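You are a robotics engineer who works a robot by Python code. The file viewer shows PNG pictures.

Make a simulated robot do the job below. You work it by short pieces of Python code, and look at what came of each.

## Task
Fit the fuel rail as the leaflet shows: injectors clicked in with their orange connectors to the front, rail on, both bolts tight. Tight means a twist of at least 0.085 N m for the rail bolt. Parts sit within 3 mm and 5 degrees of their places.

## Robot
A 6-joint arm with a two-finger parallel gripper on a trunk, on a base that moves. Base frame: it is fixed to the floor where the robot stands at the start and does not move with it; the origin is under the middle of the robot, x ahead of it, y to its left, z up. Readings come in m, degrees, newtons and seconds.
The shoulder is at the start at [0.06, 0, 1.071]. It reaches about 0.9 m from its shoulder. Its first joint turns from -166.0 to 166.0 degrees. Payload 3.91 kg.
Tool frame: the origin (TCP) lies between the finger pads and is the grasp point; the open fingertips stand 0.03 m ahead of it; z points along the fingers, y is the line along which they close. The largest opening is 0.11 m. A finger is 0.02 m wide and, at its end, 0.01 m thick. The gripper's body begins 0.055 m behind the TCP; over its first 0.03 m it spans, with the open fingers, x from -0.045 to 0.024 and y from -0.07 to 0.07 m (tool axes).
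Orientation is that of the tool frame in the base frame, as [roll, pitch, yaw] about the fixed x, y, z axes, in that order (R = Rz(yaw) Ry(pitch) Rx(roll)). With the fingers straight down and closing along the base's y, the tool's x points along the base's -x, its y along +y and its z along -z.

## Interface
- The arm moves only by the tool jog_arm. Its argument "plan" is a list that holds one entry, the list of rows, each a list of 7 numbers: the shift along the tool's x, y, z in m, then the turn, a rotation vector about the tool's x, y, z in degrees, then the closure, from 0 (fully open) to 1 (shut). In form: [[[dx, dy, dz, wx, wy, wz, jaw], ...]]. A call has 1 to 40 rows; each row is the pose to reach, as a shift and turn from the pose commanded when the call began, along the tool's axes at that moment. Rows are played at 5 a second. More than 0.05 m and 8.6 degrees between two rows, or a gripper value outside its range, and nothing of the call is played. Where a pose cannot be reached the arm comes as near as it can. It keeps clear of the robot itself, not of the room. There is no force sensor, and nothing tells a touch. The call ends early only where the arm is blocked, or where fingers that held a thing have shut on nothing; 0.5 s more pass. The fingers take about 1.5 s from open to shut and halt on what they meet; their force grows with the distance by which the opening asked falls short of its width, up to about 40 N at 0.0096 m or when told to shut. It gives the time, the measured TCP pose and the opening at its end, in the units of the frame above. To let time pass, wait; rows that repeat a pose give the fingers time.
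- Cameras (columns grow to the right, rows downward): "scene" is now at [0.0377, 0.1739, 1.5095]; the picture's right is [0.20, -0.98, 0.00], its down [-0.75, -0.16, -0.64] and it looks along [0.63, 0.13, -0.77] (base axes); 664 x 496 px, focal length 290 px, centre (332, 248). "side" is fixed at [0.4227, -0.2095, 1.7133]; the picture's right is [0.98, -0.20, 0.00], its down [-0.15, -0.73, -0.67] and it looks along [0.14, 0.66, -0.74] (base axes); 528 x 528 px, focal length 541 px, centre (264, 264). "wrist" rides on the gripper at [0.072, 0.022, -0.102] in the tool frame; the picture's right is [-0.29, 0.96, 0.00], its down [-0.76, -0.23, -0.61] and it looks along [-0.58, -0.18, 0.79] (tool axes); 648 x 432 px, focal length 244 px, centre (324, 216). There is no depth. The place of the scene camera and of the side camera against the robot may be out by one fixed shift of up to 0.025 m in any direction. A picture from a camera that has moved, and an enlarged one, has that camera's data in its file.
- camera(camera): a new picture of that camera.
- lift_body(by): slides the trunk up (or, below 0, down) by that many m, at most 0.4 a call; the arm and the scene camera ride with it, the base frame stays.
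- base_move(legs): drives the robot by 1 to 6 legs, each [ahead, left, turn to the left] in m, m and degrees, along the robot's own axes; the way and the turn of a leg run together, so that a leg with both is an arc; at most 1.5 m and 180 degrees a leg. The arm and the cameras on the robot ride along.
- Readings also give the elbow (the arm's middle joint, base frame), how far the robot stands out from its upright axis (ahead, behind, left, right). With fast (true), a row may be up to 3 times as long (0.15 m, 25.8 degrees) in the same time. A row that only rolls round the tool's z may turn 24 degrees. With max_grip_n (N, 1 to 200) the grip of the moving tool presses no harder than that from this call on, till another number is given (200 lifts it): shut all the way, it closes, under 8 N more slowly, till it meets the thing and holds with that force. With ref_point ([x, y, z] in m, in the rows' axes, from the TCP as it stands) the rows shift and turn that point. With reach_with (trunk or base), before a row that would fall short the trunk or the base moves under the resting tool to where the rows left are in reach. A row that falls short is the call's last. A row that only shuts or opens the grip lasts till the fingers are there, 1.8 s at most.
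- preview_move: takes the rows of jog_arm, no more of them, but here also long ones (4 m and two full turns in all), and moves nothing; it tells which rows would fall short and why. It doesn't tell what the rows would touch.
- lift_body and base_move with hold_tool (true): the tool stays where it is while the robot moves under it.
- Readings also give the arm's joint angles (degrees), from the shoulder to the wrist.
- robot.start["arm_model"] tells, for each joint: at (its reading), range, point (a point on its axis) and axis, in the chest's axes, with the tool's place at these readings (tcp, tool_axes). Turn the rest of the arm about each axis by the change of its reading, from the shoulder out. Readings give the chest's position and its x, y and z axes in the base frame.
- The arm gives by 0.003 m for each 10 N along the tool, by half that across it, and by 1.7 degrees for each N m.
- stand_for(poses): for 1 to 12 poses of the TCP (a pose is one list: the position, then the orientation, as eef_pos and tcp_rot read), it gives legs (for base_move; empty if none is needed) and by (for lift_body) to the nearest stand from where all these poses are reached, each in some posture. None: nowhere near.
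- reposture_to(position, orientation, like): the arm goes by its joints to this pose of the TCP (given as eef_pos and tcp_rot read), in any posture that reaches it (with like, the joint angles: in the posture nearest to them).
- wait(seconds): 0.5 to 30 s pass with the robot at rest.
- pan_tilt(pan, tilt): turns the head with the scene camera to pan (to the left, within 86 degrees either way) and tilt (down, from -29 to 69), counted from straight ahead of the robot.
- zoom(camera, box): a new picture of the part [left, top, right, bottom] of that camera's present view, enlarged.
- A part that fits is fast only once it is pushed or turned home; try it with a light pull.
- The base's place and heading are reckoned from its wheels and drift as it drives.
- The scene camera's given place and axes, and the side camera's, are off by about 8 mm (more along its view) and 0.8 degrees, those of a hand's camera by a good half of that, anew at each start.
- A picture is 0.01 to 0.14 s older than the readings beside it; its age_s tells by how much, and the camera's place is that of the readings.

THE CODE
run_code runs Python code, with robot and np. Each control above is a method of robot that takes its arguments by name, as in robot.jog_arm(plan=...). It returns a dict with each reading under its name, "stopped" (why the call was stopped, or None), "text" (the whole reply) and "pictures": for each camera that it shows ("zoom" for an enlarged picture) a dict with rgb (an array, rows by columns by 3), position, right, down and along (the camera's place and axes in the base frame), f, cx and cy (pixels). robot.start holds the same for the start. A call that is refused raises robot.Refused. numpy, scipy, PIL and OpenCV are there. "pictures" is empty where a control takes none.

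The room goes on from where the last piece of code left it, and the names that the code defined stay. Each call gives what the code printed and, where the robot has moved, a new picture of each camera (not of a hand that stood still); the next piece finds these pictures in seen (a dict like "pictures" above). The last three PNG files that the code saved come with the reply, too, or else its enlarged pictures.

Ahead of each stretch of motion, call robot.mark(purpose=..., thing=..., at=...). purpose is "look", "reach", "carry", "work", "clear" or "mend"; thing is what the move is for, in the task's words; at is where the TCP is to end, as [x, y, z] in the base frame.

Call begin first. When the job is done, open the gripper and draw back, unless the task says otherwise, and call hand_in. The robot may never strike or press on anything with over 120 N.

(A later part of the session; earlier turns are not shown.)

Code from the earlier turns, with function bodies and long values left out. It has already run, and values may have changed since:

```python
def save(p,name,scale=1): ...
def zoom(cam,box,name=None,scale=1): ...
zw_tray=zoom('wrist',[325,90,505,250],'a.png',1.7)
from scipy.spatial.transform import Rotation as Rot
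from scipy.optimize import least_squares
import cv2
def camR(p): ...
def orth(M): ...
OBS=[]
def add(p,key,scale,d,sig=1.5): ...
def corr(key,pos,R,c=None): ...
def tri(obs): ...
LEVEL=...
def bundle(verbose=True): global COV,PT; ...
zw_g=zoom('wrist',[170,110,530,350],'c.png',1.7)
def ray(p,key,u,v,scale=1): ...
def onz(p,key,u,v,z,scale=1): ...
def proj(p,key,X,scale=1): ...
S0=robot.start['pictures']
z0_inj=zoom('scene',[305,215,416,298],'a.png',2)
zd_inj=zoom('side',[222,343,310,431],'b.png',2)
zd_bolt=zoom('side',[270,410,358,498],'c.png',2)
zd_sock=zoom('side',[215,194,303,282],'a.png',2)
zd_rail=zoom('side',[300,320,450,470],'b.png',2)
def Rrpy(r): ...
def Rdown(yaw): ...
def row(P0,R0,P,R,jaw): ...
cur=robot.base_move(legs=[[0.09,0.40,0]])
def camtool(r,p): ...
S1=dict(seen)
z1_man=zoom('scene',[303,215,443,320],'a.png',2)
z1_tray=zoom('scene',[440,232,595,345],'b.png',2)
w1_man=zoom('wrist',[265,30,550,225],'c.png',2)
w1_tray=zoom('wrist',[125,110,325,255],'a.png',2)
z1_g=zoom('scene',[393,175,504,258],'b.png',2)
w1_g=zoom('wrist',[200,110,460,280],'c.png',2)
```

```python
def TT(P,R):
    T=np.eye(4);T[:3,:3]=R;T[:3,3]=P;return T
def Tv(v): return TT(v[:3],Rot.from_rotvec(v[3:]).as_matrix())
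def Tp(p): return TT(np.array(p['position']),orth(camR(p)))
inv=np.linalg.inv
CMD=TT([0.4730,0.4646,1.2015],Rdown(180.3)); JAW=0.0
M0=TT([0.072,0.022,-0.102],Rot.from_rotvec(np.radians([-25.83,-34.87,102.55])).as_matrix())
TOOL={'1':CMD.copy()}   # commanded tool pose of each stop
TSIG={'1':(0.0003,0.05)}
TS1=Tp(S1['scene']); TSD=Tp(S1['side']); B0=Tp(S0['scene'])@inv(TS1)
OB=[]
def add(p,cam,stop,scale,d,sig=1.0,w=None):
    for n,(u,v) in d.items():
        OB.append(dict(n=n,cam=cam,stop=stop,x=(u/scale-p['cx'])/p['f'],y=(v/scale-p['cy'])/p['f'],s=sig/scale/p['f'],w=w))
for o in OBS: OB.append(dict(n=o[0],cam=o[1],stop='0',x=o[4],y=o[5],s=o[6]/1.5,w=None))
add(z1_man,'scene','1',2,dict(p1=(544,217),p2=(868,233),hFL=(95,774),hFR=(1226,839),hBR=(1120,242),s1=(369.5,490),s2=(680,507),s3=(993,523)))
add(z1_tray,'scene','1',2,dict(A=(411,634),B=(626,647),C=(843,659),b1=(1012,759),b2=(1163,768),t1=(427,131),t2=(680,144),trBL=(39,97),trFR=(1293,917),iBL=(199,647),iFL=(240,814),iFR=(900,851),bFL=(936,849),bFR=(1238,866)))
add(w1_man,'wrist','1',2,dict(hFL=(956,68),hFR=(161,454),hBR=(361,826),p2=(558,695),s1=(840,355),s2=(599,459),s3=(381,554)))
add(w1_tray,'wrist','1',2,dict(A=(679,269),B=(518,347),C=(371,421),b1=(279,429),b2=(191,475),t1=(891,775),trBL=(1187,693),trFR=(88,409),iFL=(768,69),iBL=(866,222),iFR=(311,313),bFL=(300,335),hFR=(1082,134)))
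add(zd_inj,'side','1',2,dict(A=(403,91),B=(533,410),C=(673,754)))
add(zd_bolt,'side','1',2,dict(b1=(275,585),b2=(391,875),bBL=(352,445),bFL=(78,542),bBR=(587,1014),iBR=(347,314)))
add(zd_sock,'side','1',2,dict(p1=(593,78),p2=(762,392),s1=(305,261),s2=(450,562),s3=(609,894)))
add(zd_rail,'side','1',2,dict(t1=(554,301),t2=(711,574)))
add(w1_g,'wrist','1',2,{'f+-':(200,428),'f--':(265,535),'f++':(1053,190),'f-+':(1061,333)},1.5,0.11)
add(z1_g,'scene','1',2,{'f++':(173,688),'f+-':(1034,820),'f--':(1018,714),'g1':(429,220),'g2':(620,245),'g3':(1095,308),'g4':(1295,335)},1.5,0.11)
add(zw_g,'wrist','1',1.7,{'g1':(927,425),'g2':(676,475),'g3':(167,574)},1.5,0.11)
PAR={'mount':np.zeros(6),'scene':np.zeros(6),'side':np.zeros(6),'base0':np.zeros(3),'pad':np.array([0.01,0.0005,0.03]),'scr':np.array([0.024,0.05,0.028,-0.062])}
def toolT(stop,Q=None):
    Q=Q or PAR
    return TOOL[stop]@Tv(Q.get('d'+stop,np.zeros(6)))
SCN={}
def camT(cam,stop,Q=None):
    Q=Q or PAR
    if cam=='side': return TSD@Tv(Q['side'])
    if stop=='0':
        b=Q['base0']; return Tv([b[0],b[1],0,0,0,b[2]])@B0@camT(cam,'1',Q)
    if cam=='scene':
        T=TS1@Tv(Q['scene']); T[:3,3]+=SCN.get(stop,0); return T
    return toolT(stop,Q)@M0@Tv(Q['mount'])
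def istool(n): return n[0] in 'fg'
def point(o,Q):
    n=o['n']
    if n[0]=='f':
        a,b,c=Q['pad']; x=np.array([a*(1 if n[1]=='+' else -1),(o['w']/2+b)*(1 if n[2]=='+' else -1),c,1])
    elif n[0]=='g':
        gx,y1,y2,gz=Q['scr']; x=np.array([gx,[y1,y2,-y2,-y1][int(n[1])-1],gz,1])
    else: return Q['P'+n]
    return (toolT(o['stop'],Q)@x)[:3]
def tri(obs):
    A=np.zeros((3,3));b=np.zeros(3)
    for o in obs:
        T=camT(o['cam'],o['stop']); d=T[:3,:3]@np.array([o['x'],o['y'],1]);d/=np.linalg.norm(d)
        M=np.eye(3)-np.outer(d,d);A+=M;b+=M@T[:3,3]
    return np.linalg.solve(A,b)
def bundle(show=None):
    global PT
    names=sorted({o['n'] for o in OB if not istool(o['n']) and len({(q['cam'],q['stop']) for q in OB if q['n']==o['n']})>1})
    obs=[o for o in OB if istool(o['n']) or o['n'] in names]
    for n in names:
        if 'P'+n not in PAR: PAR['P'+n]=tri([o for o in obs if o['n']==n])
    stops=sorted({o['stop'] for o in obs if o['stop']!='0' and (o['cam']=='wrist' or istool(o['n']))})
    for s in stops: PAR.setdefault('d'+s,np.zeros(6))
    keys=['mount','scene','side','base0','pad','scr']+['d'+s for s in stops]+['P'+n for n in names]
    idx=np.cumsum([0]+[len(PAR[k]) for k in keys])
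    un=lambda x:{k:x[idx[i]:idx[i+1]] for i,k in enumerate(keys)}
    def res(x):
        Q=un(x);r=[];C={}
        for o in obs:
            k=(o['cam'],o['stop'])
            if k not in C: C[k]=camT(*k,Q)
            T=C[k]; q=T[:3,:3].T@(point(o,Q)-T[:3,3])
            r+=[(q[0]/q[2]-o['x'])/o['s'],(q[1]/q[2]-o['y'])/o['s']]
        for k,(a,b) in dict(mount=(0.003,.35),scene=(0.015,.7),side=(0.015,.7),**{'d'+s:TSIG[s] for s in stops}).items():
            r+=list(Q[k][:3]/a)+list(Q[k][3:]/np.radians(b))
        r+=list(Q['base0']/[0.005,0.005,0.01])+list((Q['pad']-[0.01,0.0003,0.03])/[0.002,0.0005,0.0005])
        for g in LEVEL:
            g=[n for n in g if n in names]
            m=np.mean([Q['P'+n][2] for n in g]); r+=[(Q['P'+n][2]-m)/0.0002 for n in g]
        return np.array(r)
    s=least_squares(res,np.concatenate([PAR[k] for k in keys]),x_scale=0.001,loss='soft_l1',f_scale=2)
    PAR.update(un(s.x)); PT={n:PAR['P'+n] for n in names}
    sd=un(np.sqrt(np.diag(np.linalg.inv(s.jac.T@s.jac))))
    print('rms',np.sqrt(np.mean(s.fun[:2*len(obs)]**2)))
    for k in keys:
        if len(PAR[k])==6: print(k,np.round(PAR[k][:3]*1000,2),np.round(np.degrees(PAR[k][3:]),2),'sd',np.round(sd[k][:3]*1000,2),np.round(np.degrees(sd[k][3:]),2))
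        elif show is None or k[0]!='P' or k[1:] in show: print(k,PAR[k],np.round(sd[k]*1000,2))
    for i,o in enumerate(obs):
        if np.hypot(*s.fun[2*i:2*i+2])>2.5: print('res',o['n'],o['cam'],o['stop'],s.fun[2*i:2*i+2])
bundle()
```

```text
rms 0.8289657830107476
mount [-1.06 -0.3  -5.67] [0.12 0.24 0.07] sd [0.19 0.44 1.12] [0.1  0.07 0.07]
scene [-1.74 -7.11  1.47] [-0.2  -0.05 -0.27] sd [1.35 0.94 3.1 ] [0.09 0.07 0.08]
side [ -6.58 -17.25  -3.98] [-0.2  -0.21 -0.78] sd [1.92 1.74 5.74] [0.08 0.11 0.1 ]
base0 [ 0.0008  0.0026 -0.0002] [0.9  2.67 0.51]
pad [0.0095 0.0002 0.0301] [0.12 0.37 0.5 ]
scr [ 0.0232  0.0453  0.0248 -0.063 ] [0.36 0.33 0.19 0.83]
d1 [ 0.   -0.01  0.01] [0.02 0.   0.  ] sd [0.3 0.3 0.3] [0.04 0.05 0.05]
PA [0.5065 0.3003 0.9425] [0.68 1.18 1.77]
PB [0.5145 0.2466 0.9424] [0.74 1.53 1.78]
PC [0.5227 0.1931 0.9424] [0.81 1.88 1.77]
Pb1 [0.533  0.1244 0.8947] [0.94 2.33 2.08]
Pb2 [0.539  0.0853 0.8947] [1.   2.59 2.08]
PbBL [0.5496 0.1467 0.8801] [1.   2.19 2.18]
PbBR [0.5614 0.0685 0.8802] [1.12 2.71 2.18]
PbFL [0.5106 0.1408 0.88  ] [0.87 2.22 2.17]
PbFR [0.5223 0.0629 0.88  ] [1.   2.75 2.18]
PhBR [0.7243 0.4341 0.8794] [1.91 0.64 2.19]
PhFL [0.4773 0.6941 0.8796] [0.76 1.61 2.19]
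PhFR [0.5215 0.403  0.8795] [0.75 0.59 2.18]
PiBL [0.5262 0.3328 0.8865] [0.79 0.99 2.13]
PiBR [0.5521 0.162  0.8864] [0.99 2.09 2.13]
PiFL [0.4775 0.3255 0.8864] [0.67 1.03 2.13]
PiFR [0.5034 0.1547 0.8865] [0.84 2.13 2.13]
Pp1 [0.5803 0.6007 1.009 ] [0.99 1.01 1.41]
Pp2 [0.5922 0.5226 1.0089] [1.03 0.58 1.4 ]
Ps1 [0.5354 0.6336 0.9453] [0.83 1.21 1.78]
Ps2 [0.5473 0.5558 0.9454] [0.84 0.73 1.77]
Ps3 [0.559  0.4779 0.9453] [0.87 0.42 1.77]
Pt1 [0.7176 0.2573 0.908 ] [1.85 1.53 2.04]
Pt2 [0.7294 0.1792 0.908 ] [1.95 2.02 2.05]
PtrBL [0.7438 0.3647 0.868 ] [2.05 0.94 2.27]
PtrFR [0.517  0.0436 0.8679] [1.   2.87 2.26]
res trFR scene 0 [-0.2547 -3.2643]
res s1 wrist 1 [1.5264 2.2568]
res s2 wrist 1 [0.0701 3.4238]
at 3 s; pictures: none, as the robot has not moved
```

```python
def mk(p,cam,stop,scale,u,v): return dict(cam=cam,stop=stop,x=(u/scale-p['cx'])/p['f'],y=(v/scale-p['cy'])/p['f'])
def ray(p,cam,stop,scale,u,v):
    o=mk(p,cam,stop,scale,u,v);T=camT(cam,stop);d=T[:3,:3]@np.array([o['x'],o['y'],1]);return T[:3,3],d/np.linalg.norm(d)
def onz(p,cam,stop,scale,u,v,z):
    P,d=ray(p,cam,stop,scale,u,v);return P+d*(z-P[2])/d[2]
def proj(p,cam,stop,X,scale=1):
    T=camT(cam,stop);q=(np.asarray(X)-T[:3,3])@T[:3,:3]
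    return np.stack([q[...,0]/q[...,2]*p['f']+p['cx'],q[...,1]/q[...,2]*p['f']+p['cy']],-1)*scale
add(zd_inj,'side','1',2,dict(cA=(311,331)))
add(z0_inj,'scene','0',2,dict(cA=(268,537),cB=(368.5,514),A=(212,367),B=(464,380),C=(720,391),b1=(1009,542),b2=(1188,550)))
add(z1_tray,'scene','1',2,dict(cB=(507,741.5)))
add(w1_tray,'wrist','1',2,dict(cB=(590,236)))
add(zw_tray,'wrist','0',1.7,dict(cA=(808,146)))
bundle(['A','B','C','cA','cB'])
def heads():
    global HEAD
    cC=onz(zd_inj,'side','1',2,699,1032,PT['cA'][2]); HEAD={}
    for n,c in (('A',PT['cA']),('B',PT['cB']),('C',cC)):
        d=c-PT[n];HEAD[n]=np.degrees(np.arctan2(d[1],d[0]))%360;print(n,d,np.hypot(*d[:2]),HEAD[n])
    d=PT['s1']-PT['s3'];HEAD['front']=np.degrees(np.arctan2(d[1],d[0]))+90;print(HEAD['front'])
heads()
def rect(c,h,x0,x1,y0,y1):
    g=np.array([[x,y] for x in np.linspace(x0,x1,20) for y in np.linspace(y0,y1,20)]);a=np.radians(h)
    return c[:2]+g@np.array([[np.cos(a),np.sin(a)],[-np.sin(a),np.cos(a)]])
from scipy.spatial.distance import cdist
for n,m in (('A','B'),('B','C')):
    F=np.vstack([rect(PT[n],HEAD[n],-.011,.011,s*.017,s*.031) for s in(1,-1)])
    print(n,cdist(F,rect(PT[m],HEAD[m],0,.024,-.0075,.0075)).min(),cdist(F,[PT[m][:2]]).min()-.011)
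```

```text
rms 0.8409133732614613
mount [-1.06 -0.33 -5.69] [0.11 0.23 0.07] sd [0.19 0.44 1.12] [0.1  0.07 0.07]
scene [-1.85 -7.03  1.46] [-0.19 -0.04 -0.28] sd [1.35 0.93 3.1 ] [0.09 0.07 0.08]
side [ -6.21 -17.07  -3.99] [-0.19 -0.22 -0.77] sd [1.92 1.64 5.74] [0.07 0.11 0.1 ]
base0 [ 0.0007  0.0027 -0.0005] [0.9  2.67 0.49]
pad [0.0095 0.0002 0.0301] [0.12 0.37 0.5 ]
scr [ 0.0232  0.0453  0.0248 -0.063 ] [0.36 0.33 0.19 0.83]
d1 [ 0.   -0.    0.01] [0.03 0.   0.  ] sd [0.3 0.3 0.3] [0.04 0.05 0.05]
PA [0.5066 0.3002 0.9426] [0.68 1.18 1.77]
PB [0.5146 0.2465 0.9425] [0.74 1.53 1.77]
PC [0.5228 0.1929 0.9425] [0.81 1.88 1.77]
PcA [0.49   0.2843 0.9087] [0.69 1.29 2.01]
PcB [0.5005 0.2639 0.9092] [0.75 1.42 2.01]
res trFR scene 0 [-0.1228 -3.5554]
res A wrist 0 [1.2144 2.1872]
res s1 wrist 1 [1.5821 2.289 ]
res s2 wrist 1 [0.1147 3.4315]
A [-0.0166 -0.0159 -0.0338] 0.022985422126183794 223.63394041405724
B [-0.0141  0.0174 -0.0333] 0.022402170355422107 129.15385573176584
C [-0.0005 -0.0232 -0.0338] 0.023193340880318512 268.6516915045726
188.61861112647188
A 0.010898237116385642 0.013255105712117857
B 0.030999709082333966 0.02479408490543249
at 3 s; pictures: none, as the robot has not moved
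```

```python
from scipy.interpolate import CubicSpline, PchipInterpolator
YAW=180.3; LOG=[]
AM=robot.start['arm_model']
def fk(q):
    T=np.eye(4)
    for i in range(7):
        a=np.array(AM['axis'][i]);
        if not a.any(): continue
        a=a/np.linalg.norm(a);p=np.array(AM['point'][i]);R=Rot.from_rotvec(a*np.radians(q[i]-AM['at'][i])).as_matrix()
        T=T@TT(p-R@p,R)
    return T@TT(AM['tcp'],orth(np.array(AM['tool_axes']).T))
CH=TOOL['1']@inv(fk(AM['at']))
def jw(w): return float(np.clip(1-w/0.11,0,1))
def play(poses,**kw):
    """poses: list of (T, jaw)"""
    global CMD,JAW,cur
    rows=[[float(v) for v in row(CMD[:3,3],CMD[:3,:3],T[:3,3],T[:3,:3],j)] for T,j in poses]
    cur=robot.jog_arm(plan=[rows],**kw)
    CMD=poses[-1][0].copy();JAW=poses[-1][1]
    LOG.append((CMD.copy(),cur)); rep()
    return cur
def rep():
    dz=0.079-cur['trunk travel left (down, up)'][1]
    F=CH@fk(cur['joint angles'])
    print('t',cur['t'],'stop',cur['stopped'],'cmd',CMD[:3,3],'read-cmd',np.round((cur['eef_pos']-CMD[:3,3])*1000,1),'fk-cmd',np.round((F[:3,3]+[0,0,dz]-CMD[:3,3])*1000,1),'rot',cur['tcp_rot'],'w',cur['width'],'q',cur['joint angles'],'trunk',round(dz,4))
def path(way,v=0.03,wv=7.0,r=0.03,nmin=3):
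    """way: list of (x,y,z,yaw,jaw); rounded corners, eased ends"""
    W=np.array([[*CMD[:3,3],YAW,JAW]]+[list(w) for w in way],float)
    pts=[W[0]]
    for i in range(1,len(W)-1):
        la=np.linalg.norm(W[i,:3]-W[i-1,:3]);lb=np.linalg.norm(W[i+1,:3]-W[i,:3])
        a=W[i]+(W[i-1]-W[i])*min(.5,r/max(la,1e-6));b=W[i]+(W[i+1]-W[i])*min(.5,r/max(lb,1e-6))
        pts+=[(1-t)**2*a+2*t*(1-t)*W[i]+t*t*b for t in np.linspace(0,1,15)]
    pts=np.array(pts+[W[-1]]);D=np.diff(pts,axis=0)
    c=np.concatenate([[0],np.cumsum(np.maximum(np.maximum(np.linalg.norm(D[:,:3],axis=1)/v,abs(D[:,3])/wv),1e-9))])
    n=max(nmin,int(np.ceil(c[-1]+2)))
    k=np.arange(n);sp=np.minimum(1,np.minimum(k+1,n-k)/3);s=np.cumsum(sp)/sp.sum()*c[-1]
    return np.stack([np.interp(s,c,pts[:,j]) for j in range(5)],1)
def go(way,v=0.03,wv=7.0,r=0.03,nmin=3,extra=(),**kw):
    global YAW
    Q=list(path(way,v,wv,r,nmin))+[np.array(e,float) for e in extra]
    assert len(Q)<=40,len(Q)
    o=play([(TT(q[:3],Rdown(q[3])),q[4]) for q in Q],**kw);YAW=Q[-1][3];return o
def stop(name,sig=(0.0003,0.05)):
    TOOL[name]=CMD.copy();TSIG[name]=sig
    p=robot.camera(camera='scene')['pictures']['scene'];SCN[name]=p['position']-S1['scene']['position'];print('scene shift',SCN[name])
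def look(cam,st,X,name,half=None,scale=2):
    """enlarged picture centred on world point X"""
    base=S1[cam];H,Wd=base['rgb'].shape[:2];u,v=proj(base,cam,st,X)
    hw=half or Wd/12;hh=hw*H/Wd
    u=np.clip(u,hw,Wd-hw);v=np.clip(v,hh,H-hh)
    return zoom(cam,[int(round(u-hw)),int(round(v-hh)),int(round(u+hw)),int(round(v+hh))],name,scale)
A=PT['A']
tgt=[A[0],A[1]-0.001,0.995]
robot.mark(purpose='reach',thing='injector',at=[float(A[0]),float(A[1]),0.927])
go([[A[0],A[1]-0.001,1.04,HEAD['A'],jw(0.034)],[*tgt,HEAD['A'],jw(0.034)]])
stop('2')
w2=zoom('wrist',[130,40,520,300],'a.png',2)
```

```text
t 5.5 stop None cmd [0.5066 0.2992 0.995 ] read-cmd [ 1.2 -2.2 -1. ] fk-cmd [ 0.3 -1.3  0.6] rot [180.0, -0.1, -136.4] w 0.034 q [15.5, 23.0, 0.0, 102.1, 0.0, 55.0, -58.8] trunk 0.0
scene shift [ 0.0005 -0.0006  0.0001]
at 6 s; pictures: scene, wrist, side, a.png
```

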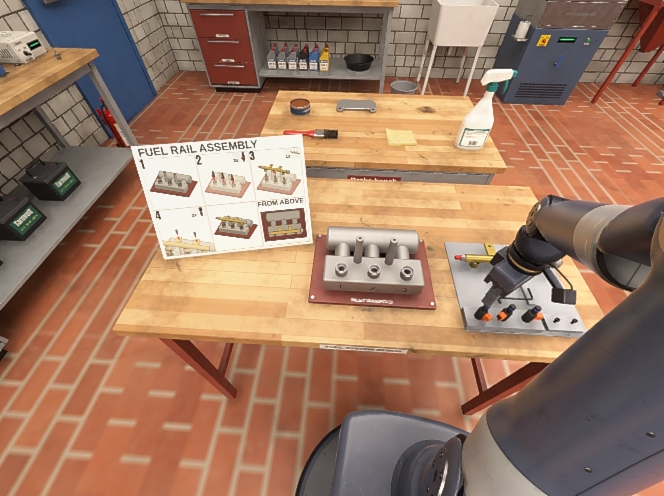

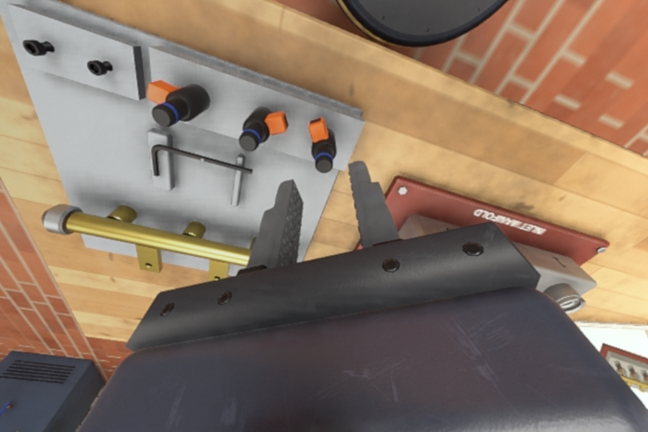

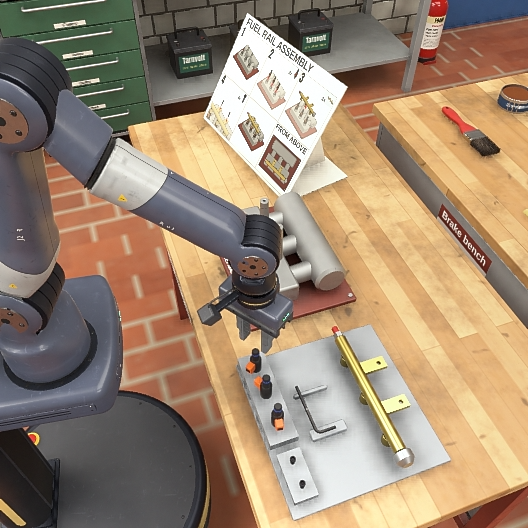

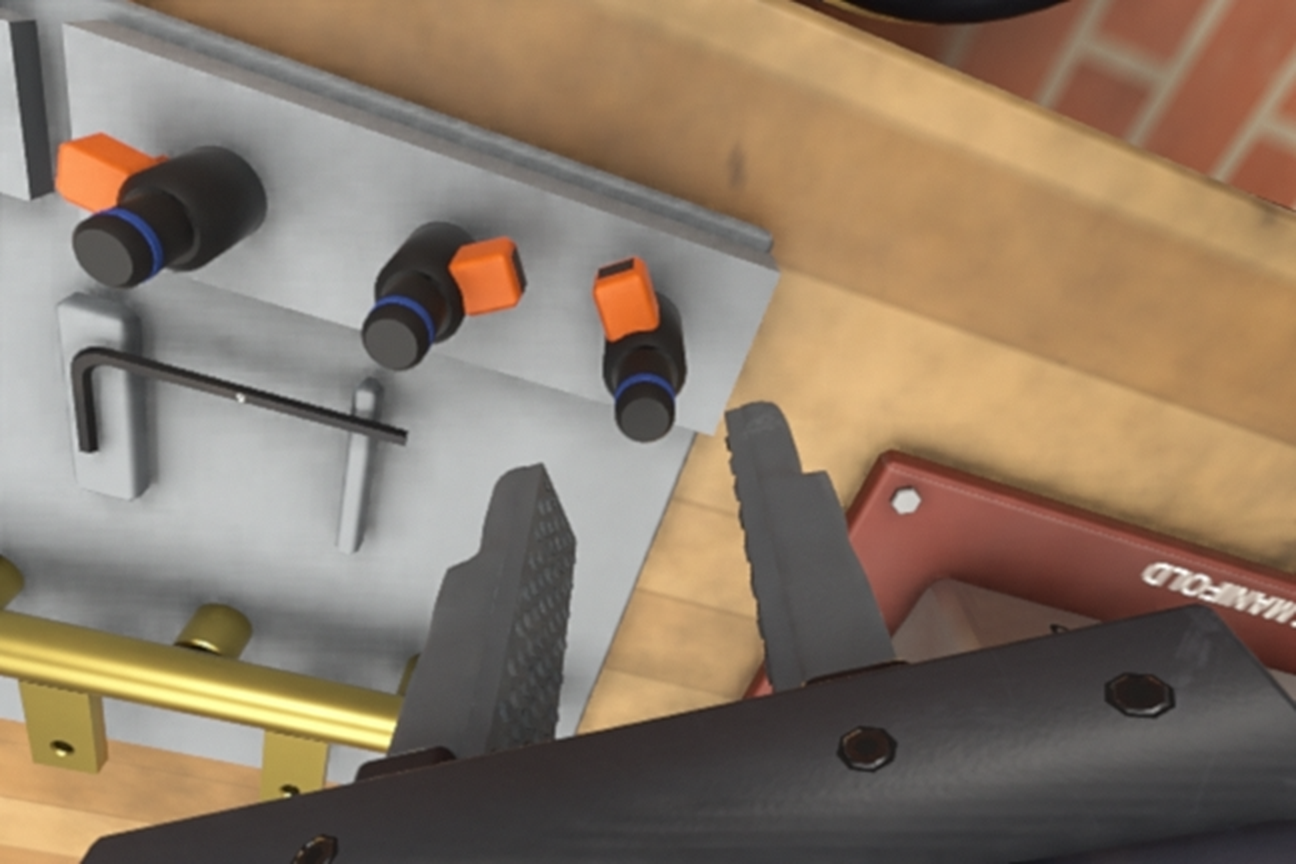

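```python
print(np.degrees(Rot.from_matrix(orth(camR(seen['scene']))@orth(camR(S1['scene'])).T).as_rotvec()),cur['chest axes'],cur['chest position'],cur['robot x, y, heading'])
t=zoom('scene',[303,215,443,320])
def shift(a,b,box=None):
    g=lambda p:cv2.cvtColor(np.asarray(p['rgb']).astype(np.uint8),cv2.COLOR_RGB2GRAY).astype(np.float32)
    A_,B_=g(a),g(b)
    if box: A_=A_[box[1]:box[3],box[0]:box[2]];B_=B_[box[1]:box[3],box[0]:box[2]]
    return cv2.phaseCorrelate(A_,B_,cv2.createHanningWindow(A_.shape[::-1],cv2.CV_32F))
print(shift(z1_man,t))
Tw=Tp(seen['wrist'])@inv(M0);print((Tw[:3,3]-CMD[:3,3])*1000,np.degrees(Rot.from_matrix(Tw[:3,:3]@CMD[:3,:3].T).as_rotvec()))
d2=look('side','2',A+[0,0,0.02],'a.png')
s2_=look('scene','2',A+[0,0,0.05],'b.png')
w2b=zoom('wrist',[230,100,400,213],'c.png',2)
```

```text
[ 0.0253  0.015  -0.0013] [[1.0, 0.0053, -0.0005], [-0.0053, 1.0, -0.0002], [0.0005, 0.0002, 1.0]] [0.0898, 0.3949, 1.0715] [0.0897, 0.3905, 0.5]
((-0.43005469685334674, 0.28278950390512136), 0.956501457768193)
[-1.2233 -2.0997  1.266 ] [-0.0308  0.2699  0.0454]
at 6 s; pictures: a.png, b.png, c.png
```

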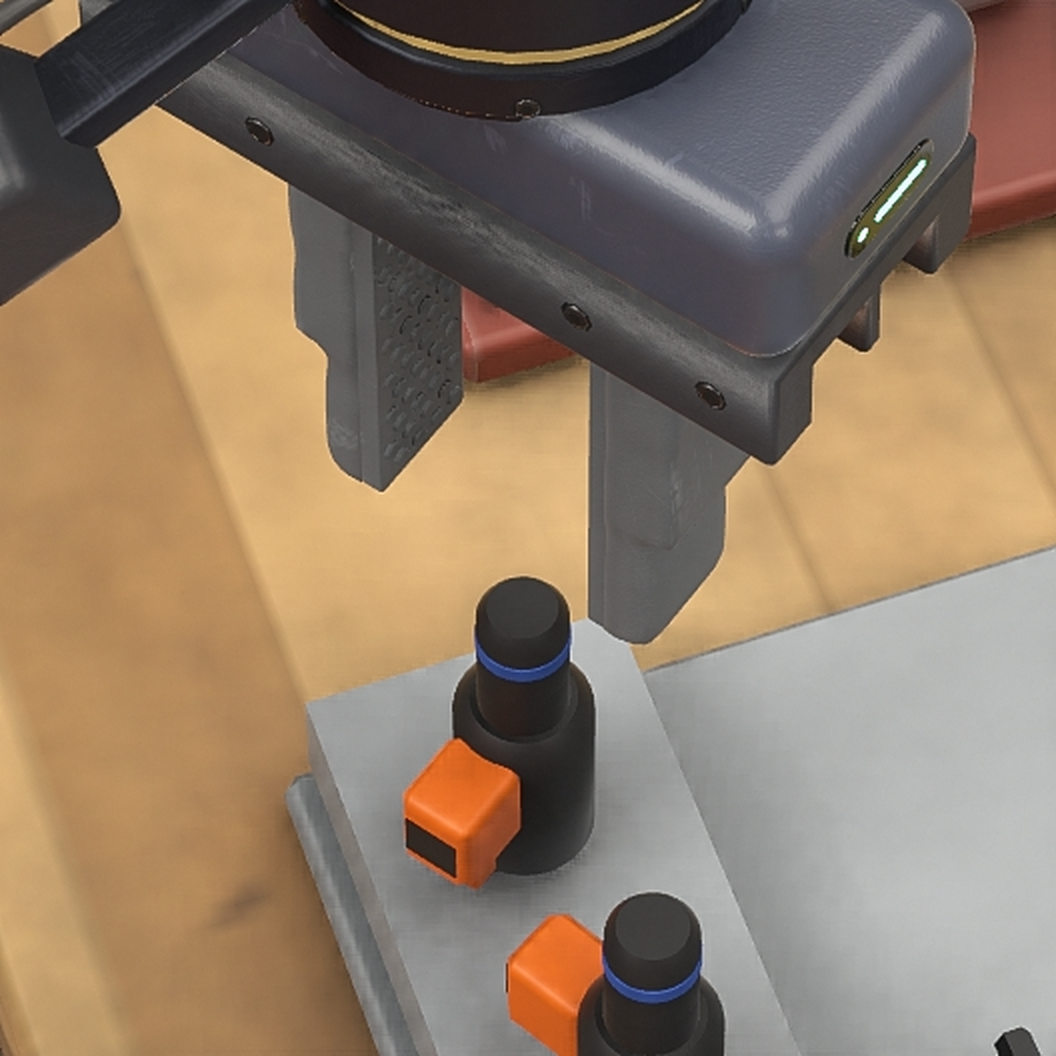

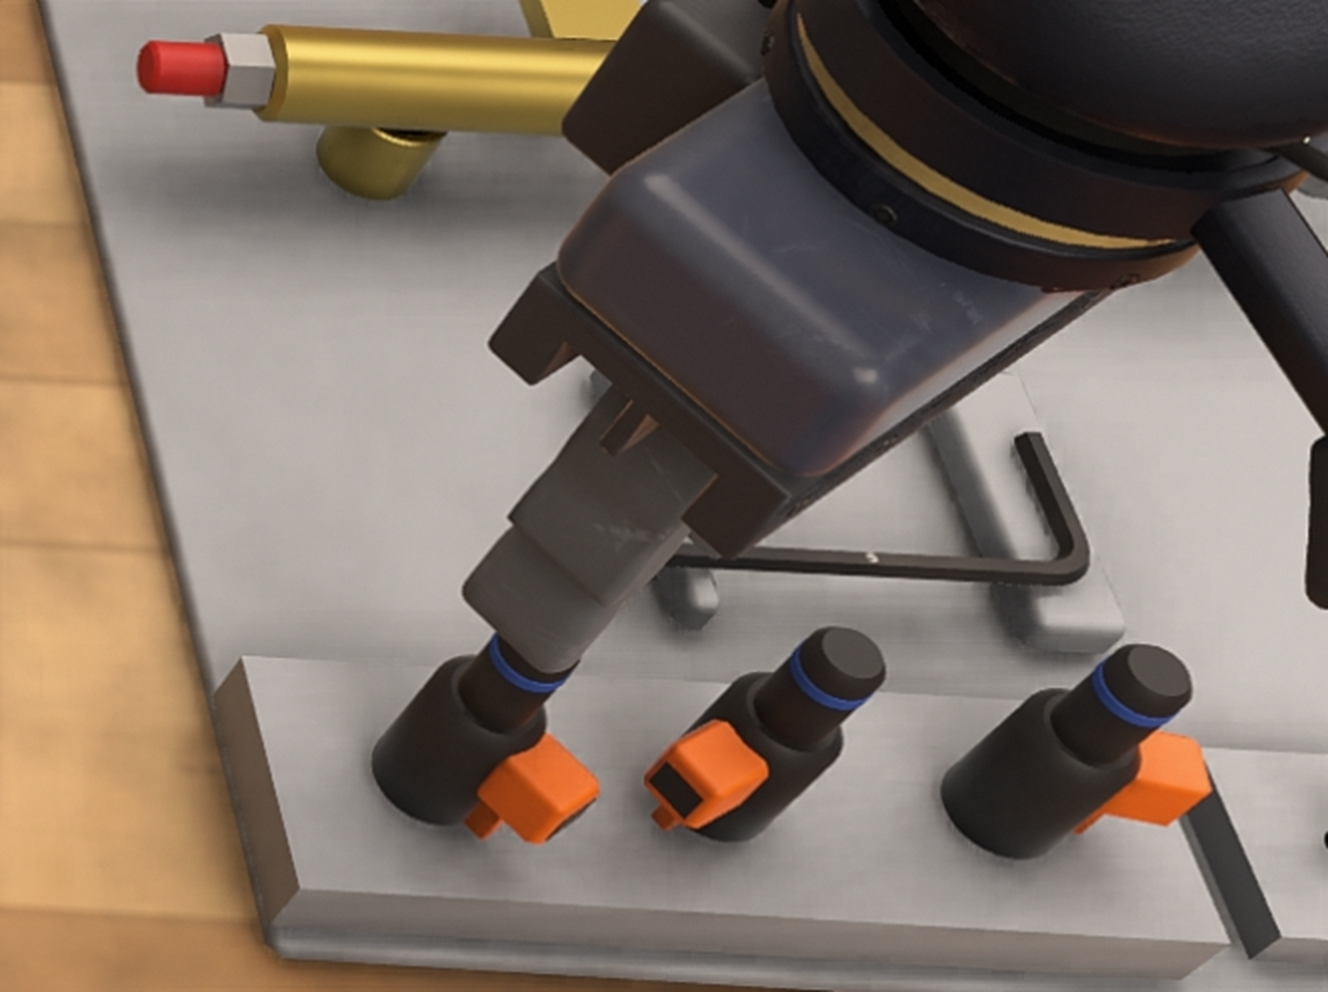

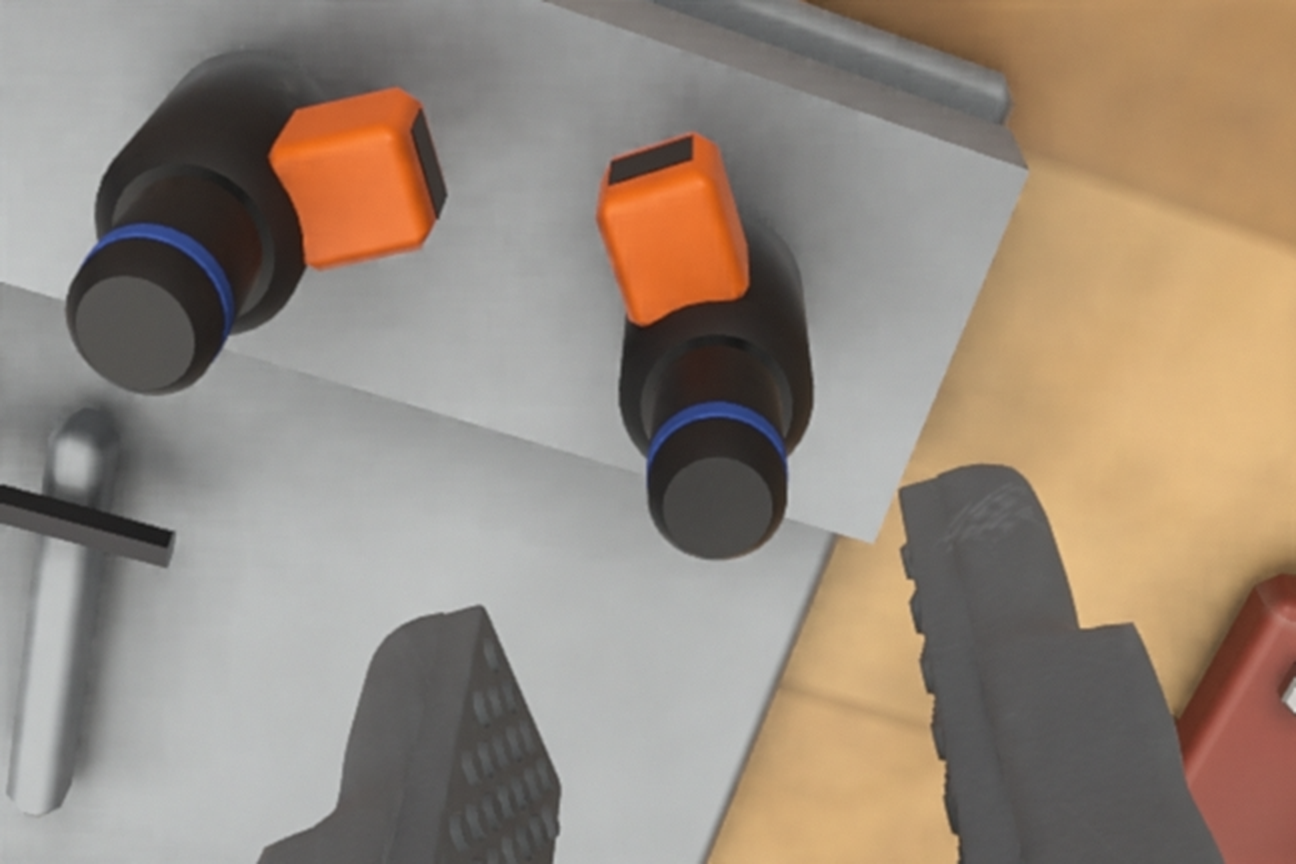

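```python
SCN={'1':TS1,'2':Tp(seen['scene'])}
def camT(cam,stop,Q=None):
    Q=Q or PAR
    if cam=='side': return TSD@Tv(Q['side'])
    if stop=='0':
        b=Q['base0']; return Tv([b[0],b[1],0,0,0,b[2]])@B0@camT(cam,'1',Q)
    if cam=='scene': return SCN[stop]@Tv(Q['scene'])
    return toolT(stop,Q)@M0@Tv(Q['mount'])
CMDS={'1':TOOL['1'].copy()}
def stop(name,sig=(0.0005,0.08)):
    SCN[name]=Tp(robot.camera(camera='scene')['pictures']['scene'])
    TOOL[name]=SCN[name]@inv(TS1)@CH@fk(cur['joint angles']);TSIG[name]=sig;CMDS[name]=CMD.copy()
    print('fk-cmd',dT(TOOL[name],CMD))
def dT(Ta,Tb): return np.round((Ta[:3,3]-Tb[:3,3])*1000,2),np.round(np.degrees(Rot.from_matrix(Ta[:3,:3]@Tb[:3,:3].T).as_rotvec()),2)
stop('2')
add(w2b,'wrist','2',2,dict(A=(717,507),B=(135,333),cA=(651,161),cB=(429,163),iFL=(1028,170),iBL=(873,544)),1.5)
add(w2b,'wrist','2',2,{'f+-':(483,604),'f--':(562,790),'f++':(898,488)},1.5,0.034)
add(w2,'wrist','2',2,dict(C=(104,257),hFR=(906,501),t2=(62,748),t1=(289,792),iFR=(63,23)))
add(d2,'side','2',2,{'f++':(383,492),'f-+':(463,402),'f+-':(589,617),'g2':(259,130),'g3':(576,316),'g4':(710,395)},1.5,0.034)
add(seen['wrist'],'wrist','2',1,dict(hFL=(603,250)))
bundle()
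heads()
for s in ('1','2'): print(s,dT(toolT(s),CMDS[s]))
print(np.linalg.norm(PT['s1']-PT['s3']),np.linalg.norm(PT['A']-PT['C']))
```

```text
fk-cmd (array([ 0.65, -1.71,  0.49]), array([ 0.05,  0.11, -0.03]))
rms 0.848134315654325
mount [-0.91 -0.14 -7.38] [0.11 0.17 0.09] sd [0.14 0.38 0.54] [0.08 0.05 0.06]
scene [-4.15 -6.93 -3.94] [-0.2   0.01 -0.23] sd [0.69 0.79 1.09] [0.07 0.06 0.06]
side [ -5.65 -16.18 -14.66] [-0.24 -0.19 -0.7 ] sd [1.41 1.08 1.77] [0.06 0.09 0.08]
base0 [-0.0008 -0.002  -0.0005] [0.59 0.79 0.48]
pad [0.0097 0.0008 0.0301] [0.08 0.09 0.5 ]
scr [ 0.0234  0.0459  0.0252 -0.0639] [0.24 0.13 0.09 0.57]
d1 [ 0.04 -0.23 -0.12] [ 0.01 -0.    0.01] sd [0.28 0.3  0.29] [0.04 0.05 0.04]
d2 [-0.55  0.39  0.39] [ 0.02  0.01 -0.01] sd [0.38 0.41 0.42] [0.06 0.06 0.05]
PA [0.5068 0.2978 0.9398] [0.42 0.4  0.73]
PB [0.5149 0.2434 0.9398] [0.45 0.46 0.74]
PC [0.5231 0.1891 0.9399] [0.49 0.53 0.74]
Pb1 [0.5334 0.1197 0.8914] [0.57 0.64 0.82]
Pb2 [0.5395 0.0802 0.8914] [0.61 0.71 0.82]
PbBL [0.5503 0.1423 0.8765] [0.58 0.62 0.86]
PbBR [0.5621 0.0631 0.8765] [0.66 0.75 0.86]
PbFL [0.5107 0.1363 0.8764] [0.56 0.62 0.84]
PbFR [0.5225 0.0575 0.8764] [0.66 0.76 0.85]
PcA [0.49   0.2817 0.9055] [0.45 0.43 0.82]
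PcB [0.5003 0.2613 0.9062] [0.49 0.45 0.86]
PhBR [0.7275 0.433  0.8757] [0.73 0.51 0.85]
PhFL [0.4777 0.6965 0.8758] [0.61 0.67 0.85]
PhFR [0.5221 0.4018 0.8757] [0.46 0.36 0.83]
PiBL [0.5268 0.3308 0.8829] [0.47 0.39 0.82]
PiBR [0.5528 0.1578 0.8828] [0.57 0.6  0.83]
PiFL [0.4775 0.3233 0.8829] [0.45 0.39 0.82]
PiFR [0.5035 0.1506 0.8828] [0.55 0.61 0.82]
Pp1 [0.582  0.6019 1.0067] [0.52 0.53 0.72]
Pp2 [0.594  0.5228 1.0067] [0.47 0.43 0.72]
Ps1 [0.5366 0.6352 0.9423] [0.54 0.56 0.77]
Ps2 [0.5485 0.5565 0.9424] [0.49 0.46 0.77]
Ps3 [0.5603 0.4775 0.9423] [0.46 0.39 0.76]
Pt1 [0.7205 0.2539 0.9048] [0.69 0.57 0.86]
Pt2 [0.7323 0.175  0.9047] [0.74 0.66 0.87]
PtrBL [0.747  0.3627 0.8643] [0.8  0.55 0.91]
PtrFR [0.517  0.0379 0.8642] [0.67 0.79 0.89]
res trFR scene 0 [-0.0138 -3.4295]
res A wrist 0 [1.3201 2.2495]
res B scene 1 [ 2.671 -0.516]
res C scene 1 [ 2.9045 -0.2172]
res s1 wrist 1 [1.4704 2.4709]
res s2 wrist 1 [0.0818 3.573 ]
res s3 wrist 1 [0.3176 2.552 ]
A [-0.0169 -0.016  -0.0343] 0.0232528251246786 223.5188166455396
B [-0.0146  0.0179 -0.0336] 0.023083804527525172 129.22333305973729
C [-0.0005 -0.0234 -0.0343] 0.023403571727363043 268.67986057737437
188.54945592479504
1 (array([-0.03, -0.23,  0.12]), array([-0.01, -0.  , -0.01]))
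2 (array([ 0.78, -1.04,  0.1 ]), array([ 0.03,  0.1 , -0.01]))
0.1594268582301058 0.10986374550360652
at 6 s; pictures: none, as the robot has not moved
```

```python
A=PT['A'];OFF=np.array([0.0008,-0.0010,0.0001])
g=np.array([A[0],A[1],0.925])-OFF
robot.mark(purpose='reach',thing='injector',at=[float(v) for v in g])
go([[*g,HEAD['A'],JAW]],v=0.018,extra=[[*g,HEAD['A'],1.0]])
stop('3')
w3=zoom('wrist',[220,110,430,250],'a.png',2)
d3=look('side','3',A+[0,0,-0.02],'b.png')
```

```text
t 7.6 stop None cmd [0.506  0.2988 0.9249] read-cmd [ 0.2 -0.7 -2.4] fk-cmd [-0.2  0.4 -0.2] rot [-179.9, -0.1, -136.4] w 0.0196 q [15.3, 31.6, 0.0, 105.8, -0.1, 42.6, -58.6] trunk 0.0
fk-cmd (array([ 0.39, -0.04, -0.41]), array([-0.04,  0.04,  0.16]))
at 8 s; pictures: scene, wrist, side, a.png, b.png
```

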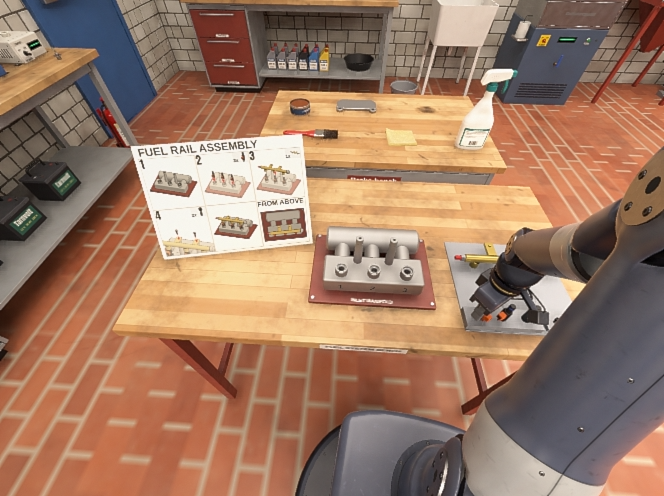

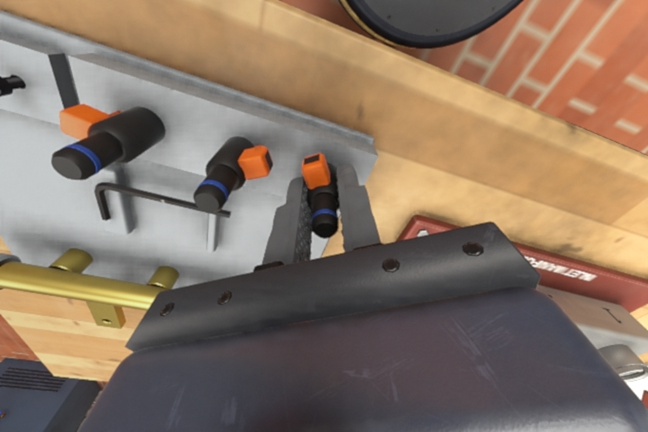

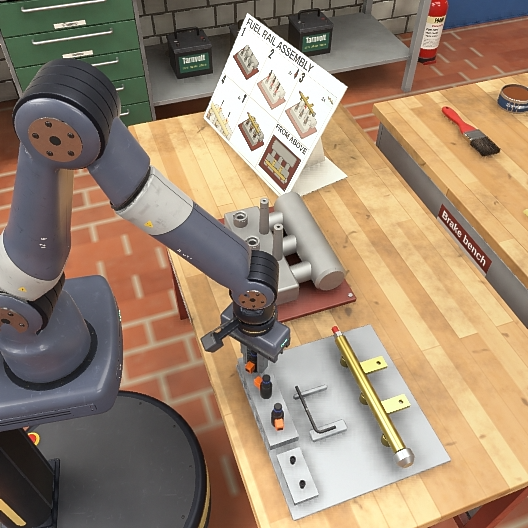

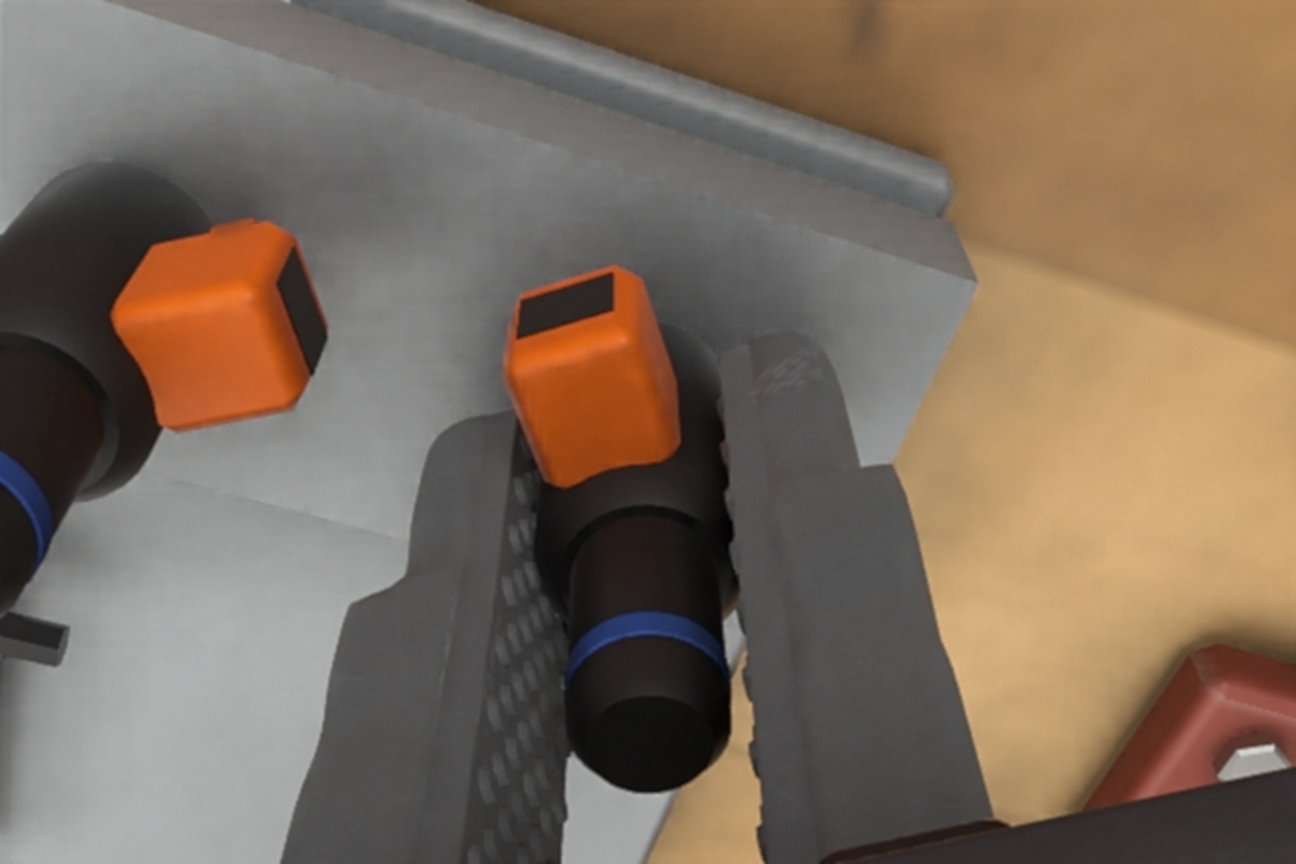

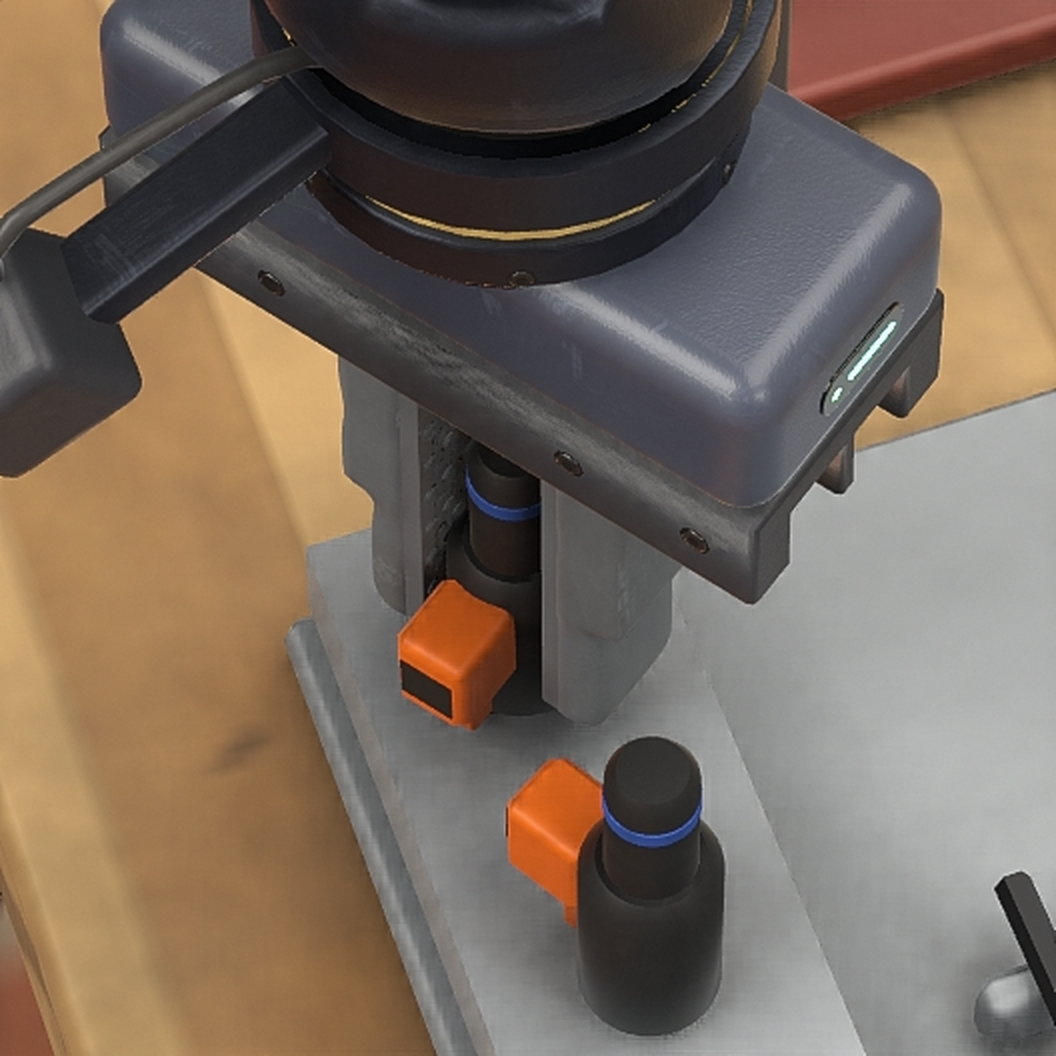

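```python
add(d3,'side','3',2,{'f+-':(542,698),'g2':(271,282),'g3':(569,464),'g4':(695,541)},1.5,0.0196)
add(w3,'wrist','3',2,dict(iFL=(977,281),cB=(302,310)),1.5)
add(w3,'wrist','3',2,{'f++':(720,352)},1.5,0.0196)
add(seen['wrist'],'wrist','3',1,dict(B=(206,203),C=(67,166),t2=(106,322)),0.7)
s=PT['s1'];F=HEAD['front']
robot.mark(purpose='carry',thing='injector',at=[float(s[0]),float(s[1]),0.98])
p=CMD[:3,3]
go([[p[0],p[1],0.965,YAW,1],[p[0],p[1],1.04,YAW,1],[s[0],s[1],1.05,F,1],[s[0],s[1],1.014,F,1]],v=0.028,r=0.035)
stop('4')
w4=zoom('wrist',[220,90,430,230],'a.png',2)
d4=look('side','4',s+[0,0,0.04],'b.png')
s4=look('scene','4',s+[0,0,0.04],'c.png')
```

```text
t 9.8 stop stopped in row 10: the held thing left the tool; the commanded pose is now the measured one cmd [0.5366 0.6352 1.014 ] read-cmd [ -19.7 -219.1   30.9] fk-cmd [ -21.  -218.9   31. ] rot [-179.7, 0.1, -148.9] w 0.0 q [-3.0, 17.5, 0.0, 99.2, -0.1, 63.1, -27.7] trunk 0.0
fk-cmd (array([ -20.64, -219.08,   30.87]), array([-0.11, -0.18, 22.51]))
at 11 s; pictures: scene, wrist, side, a.png, b.png, c.png
```

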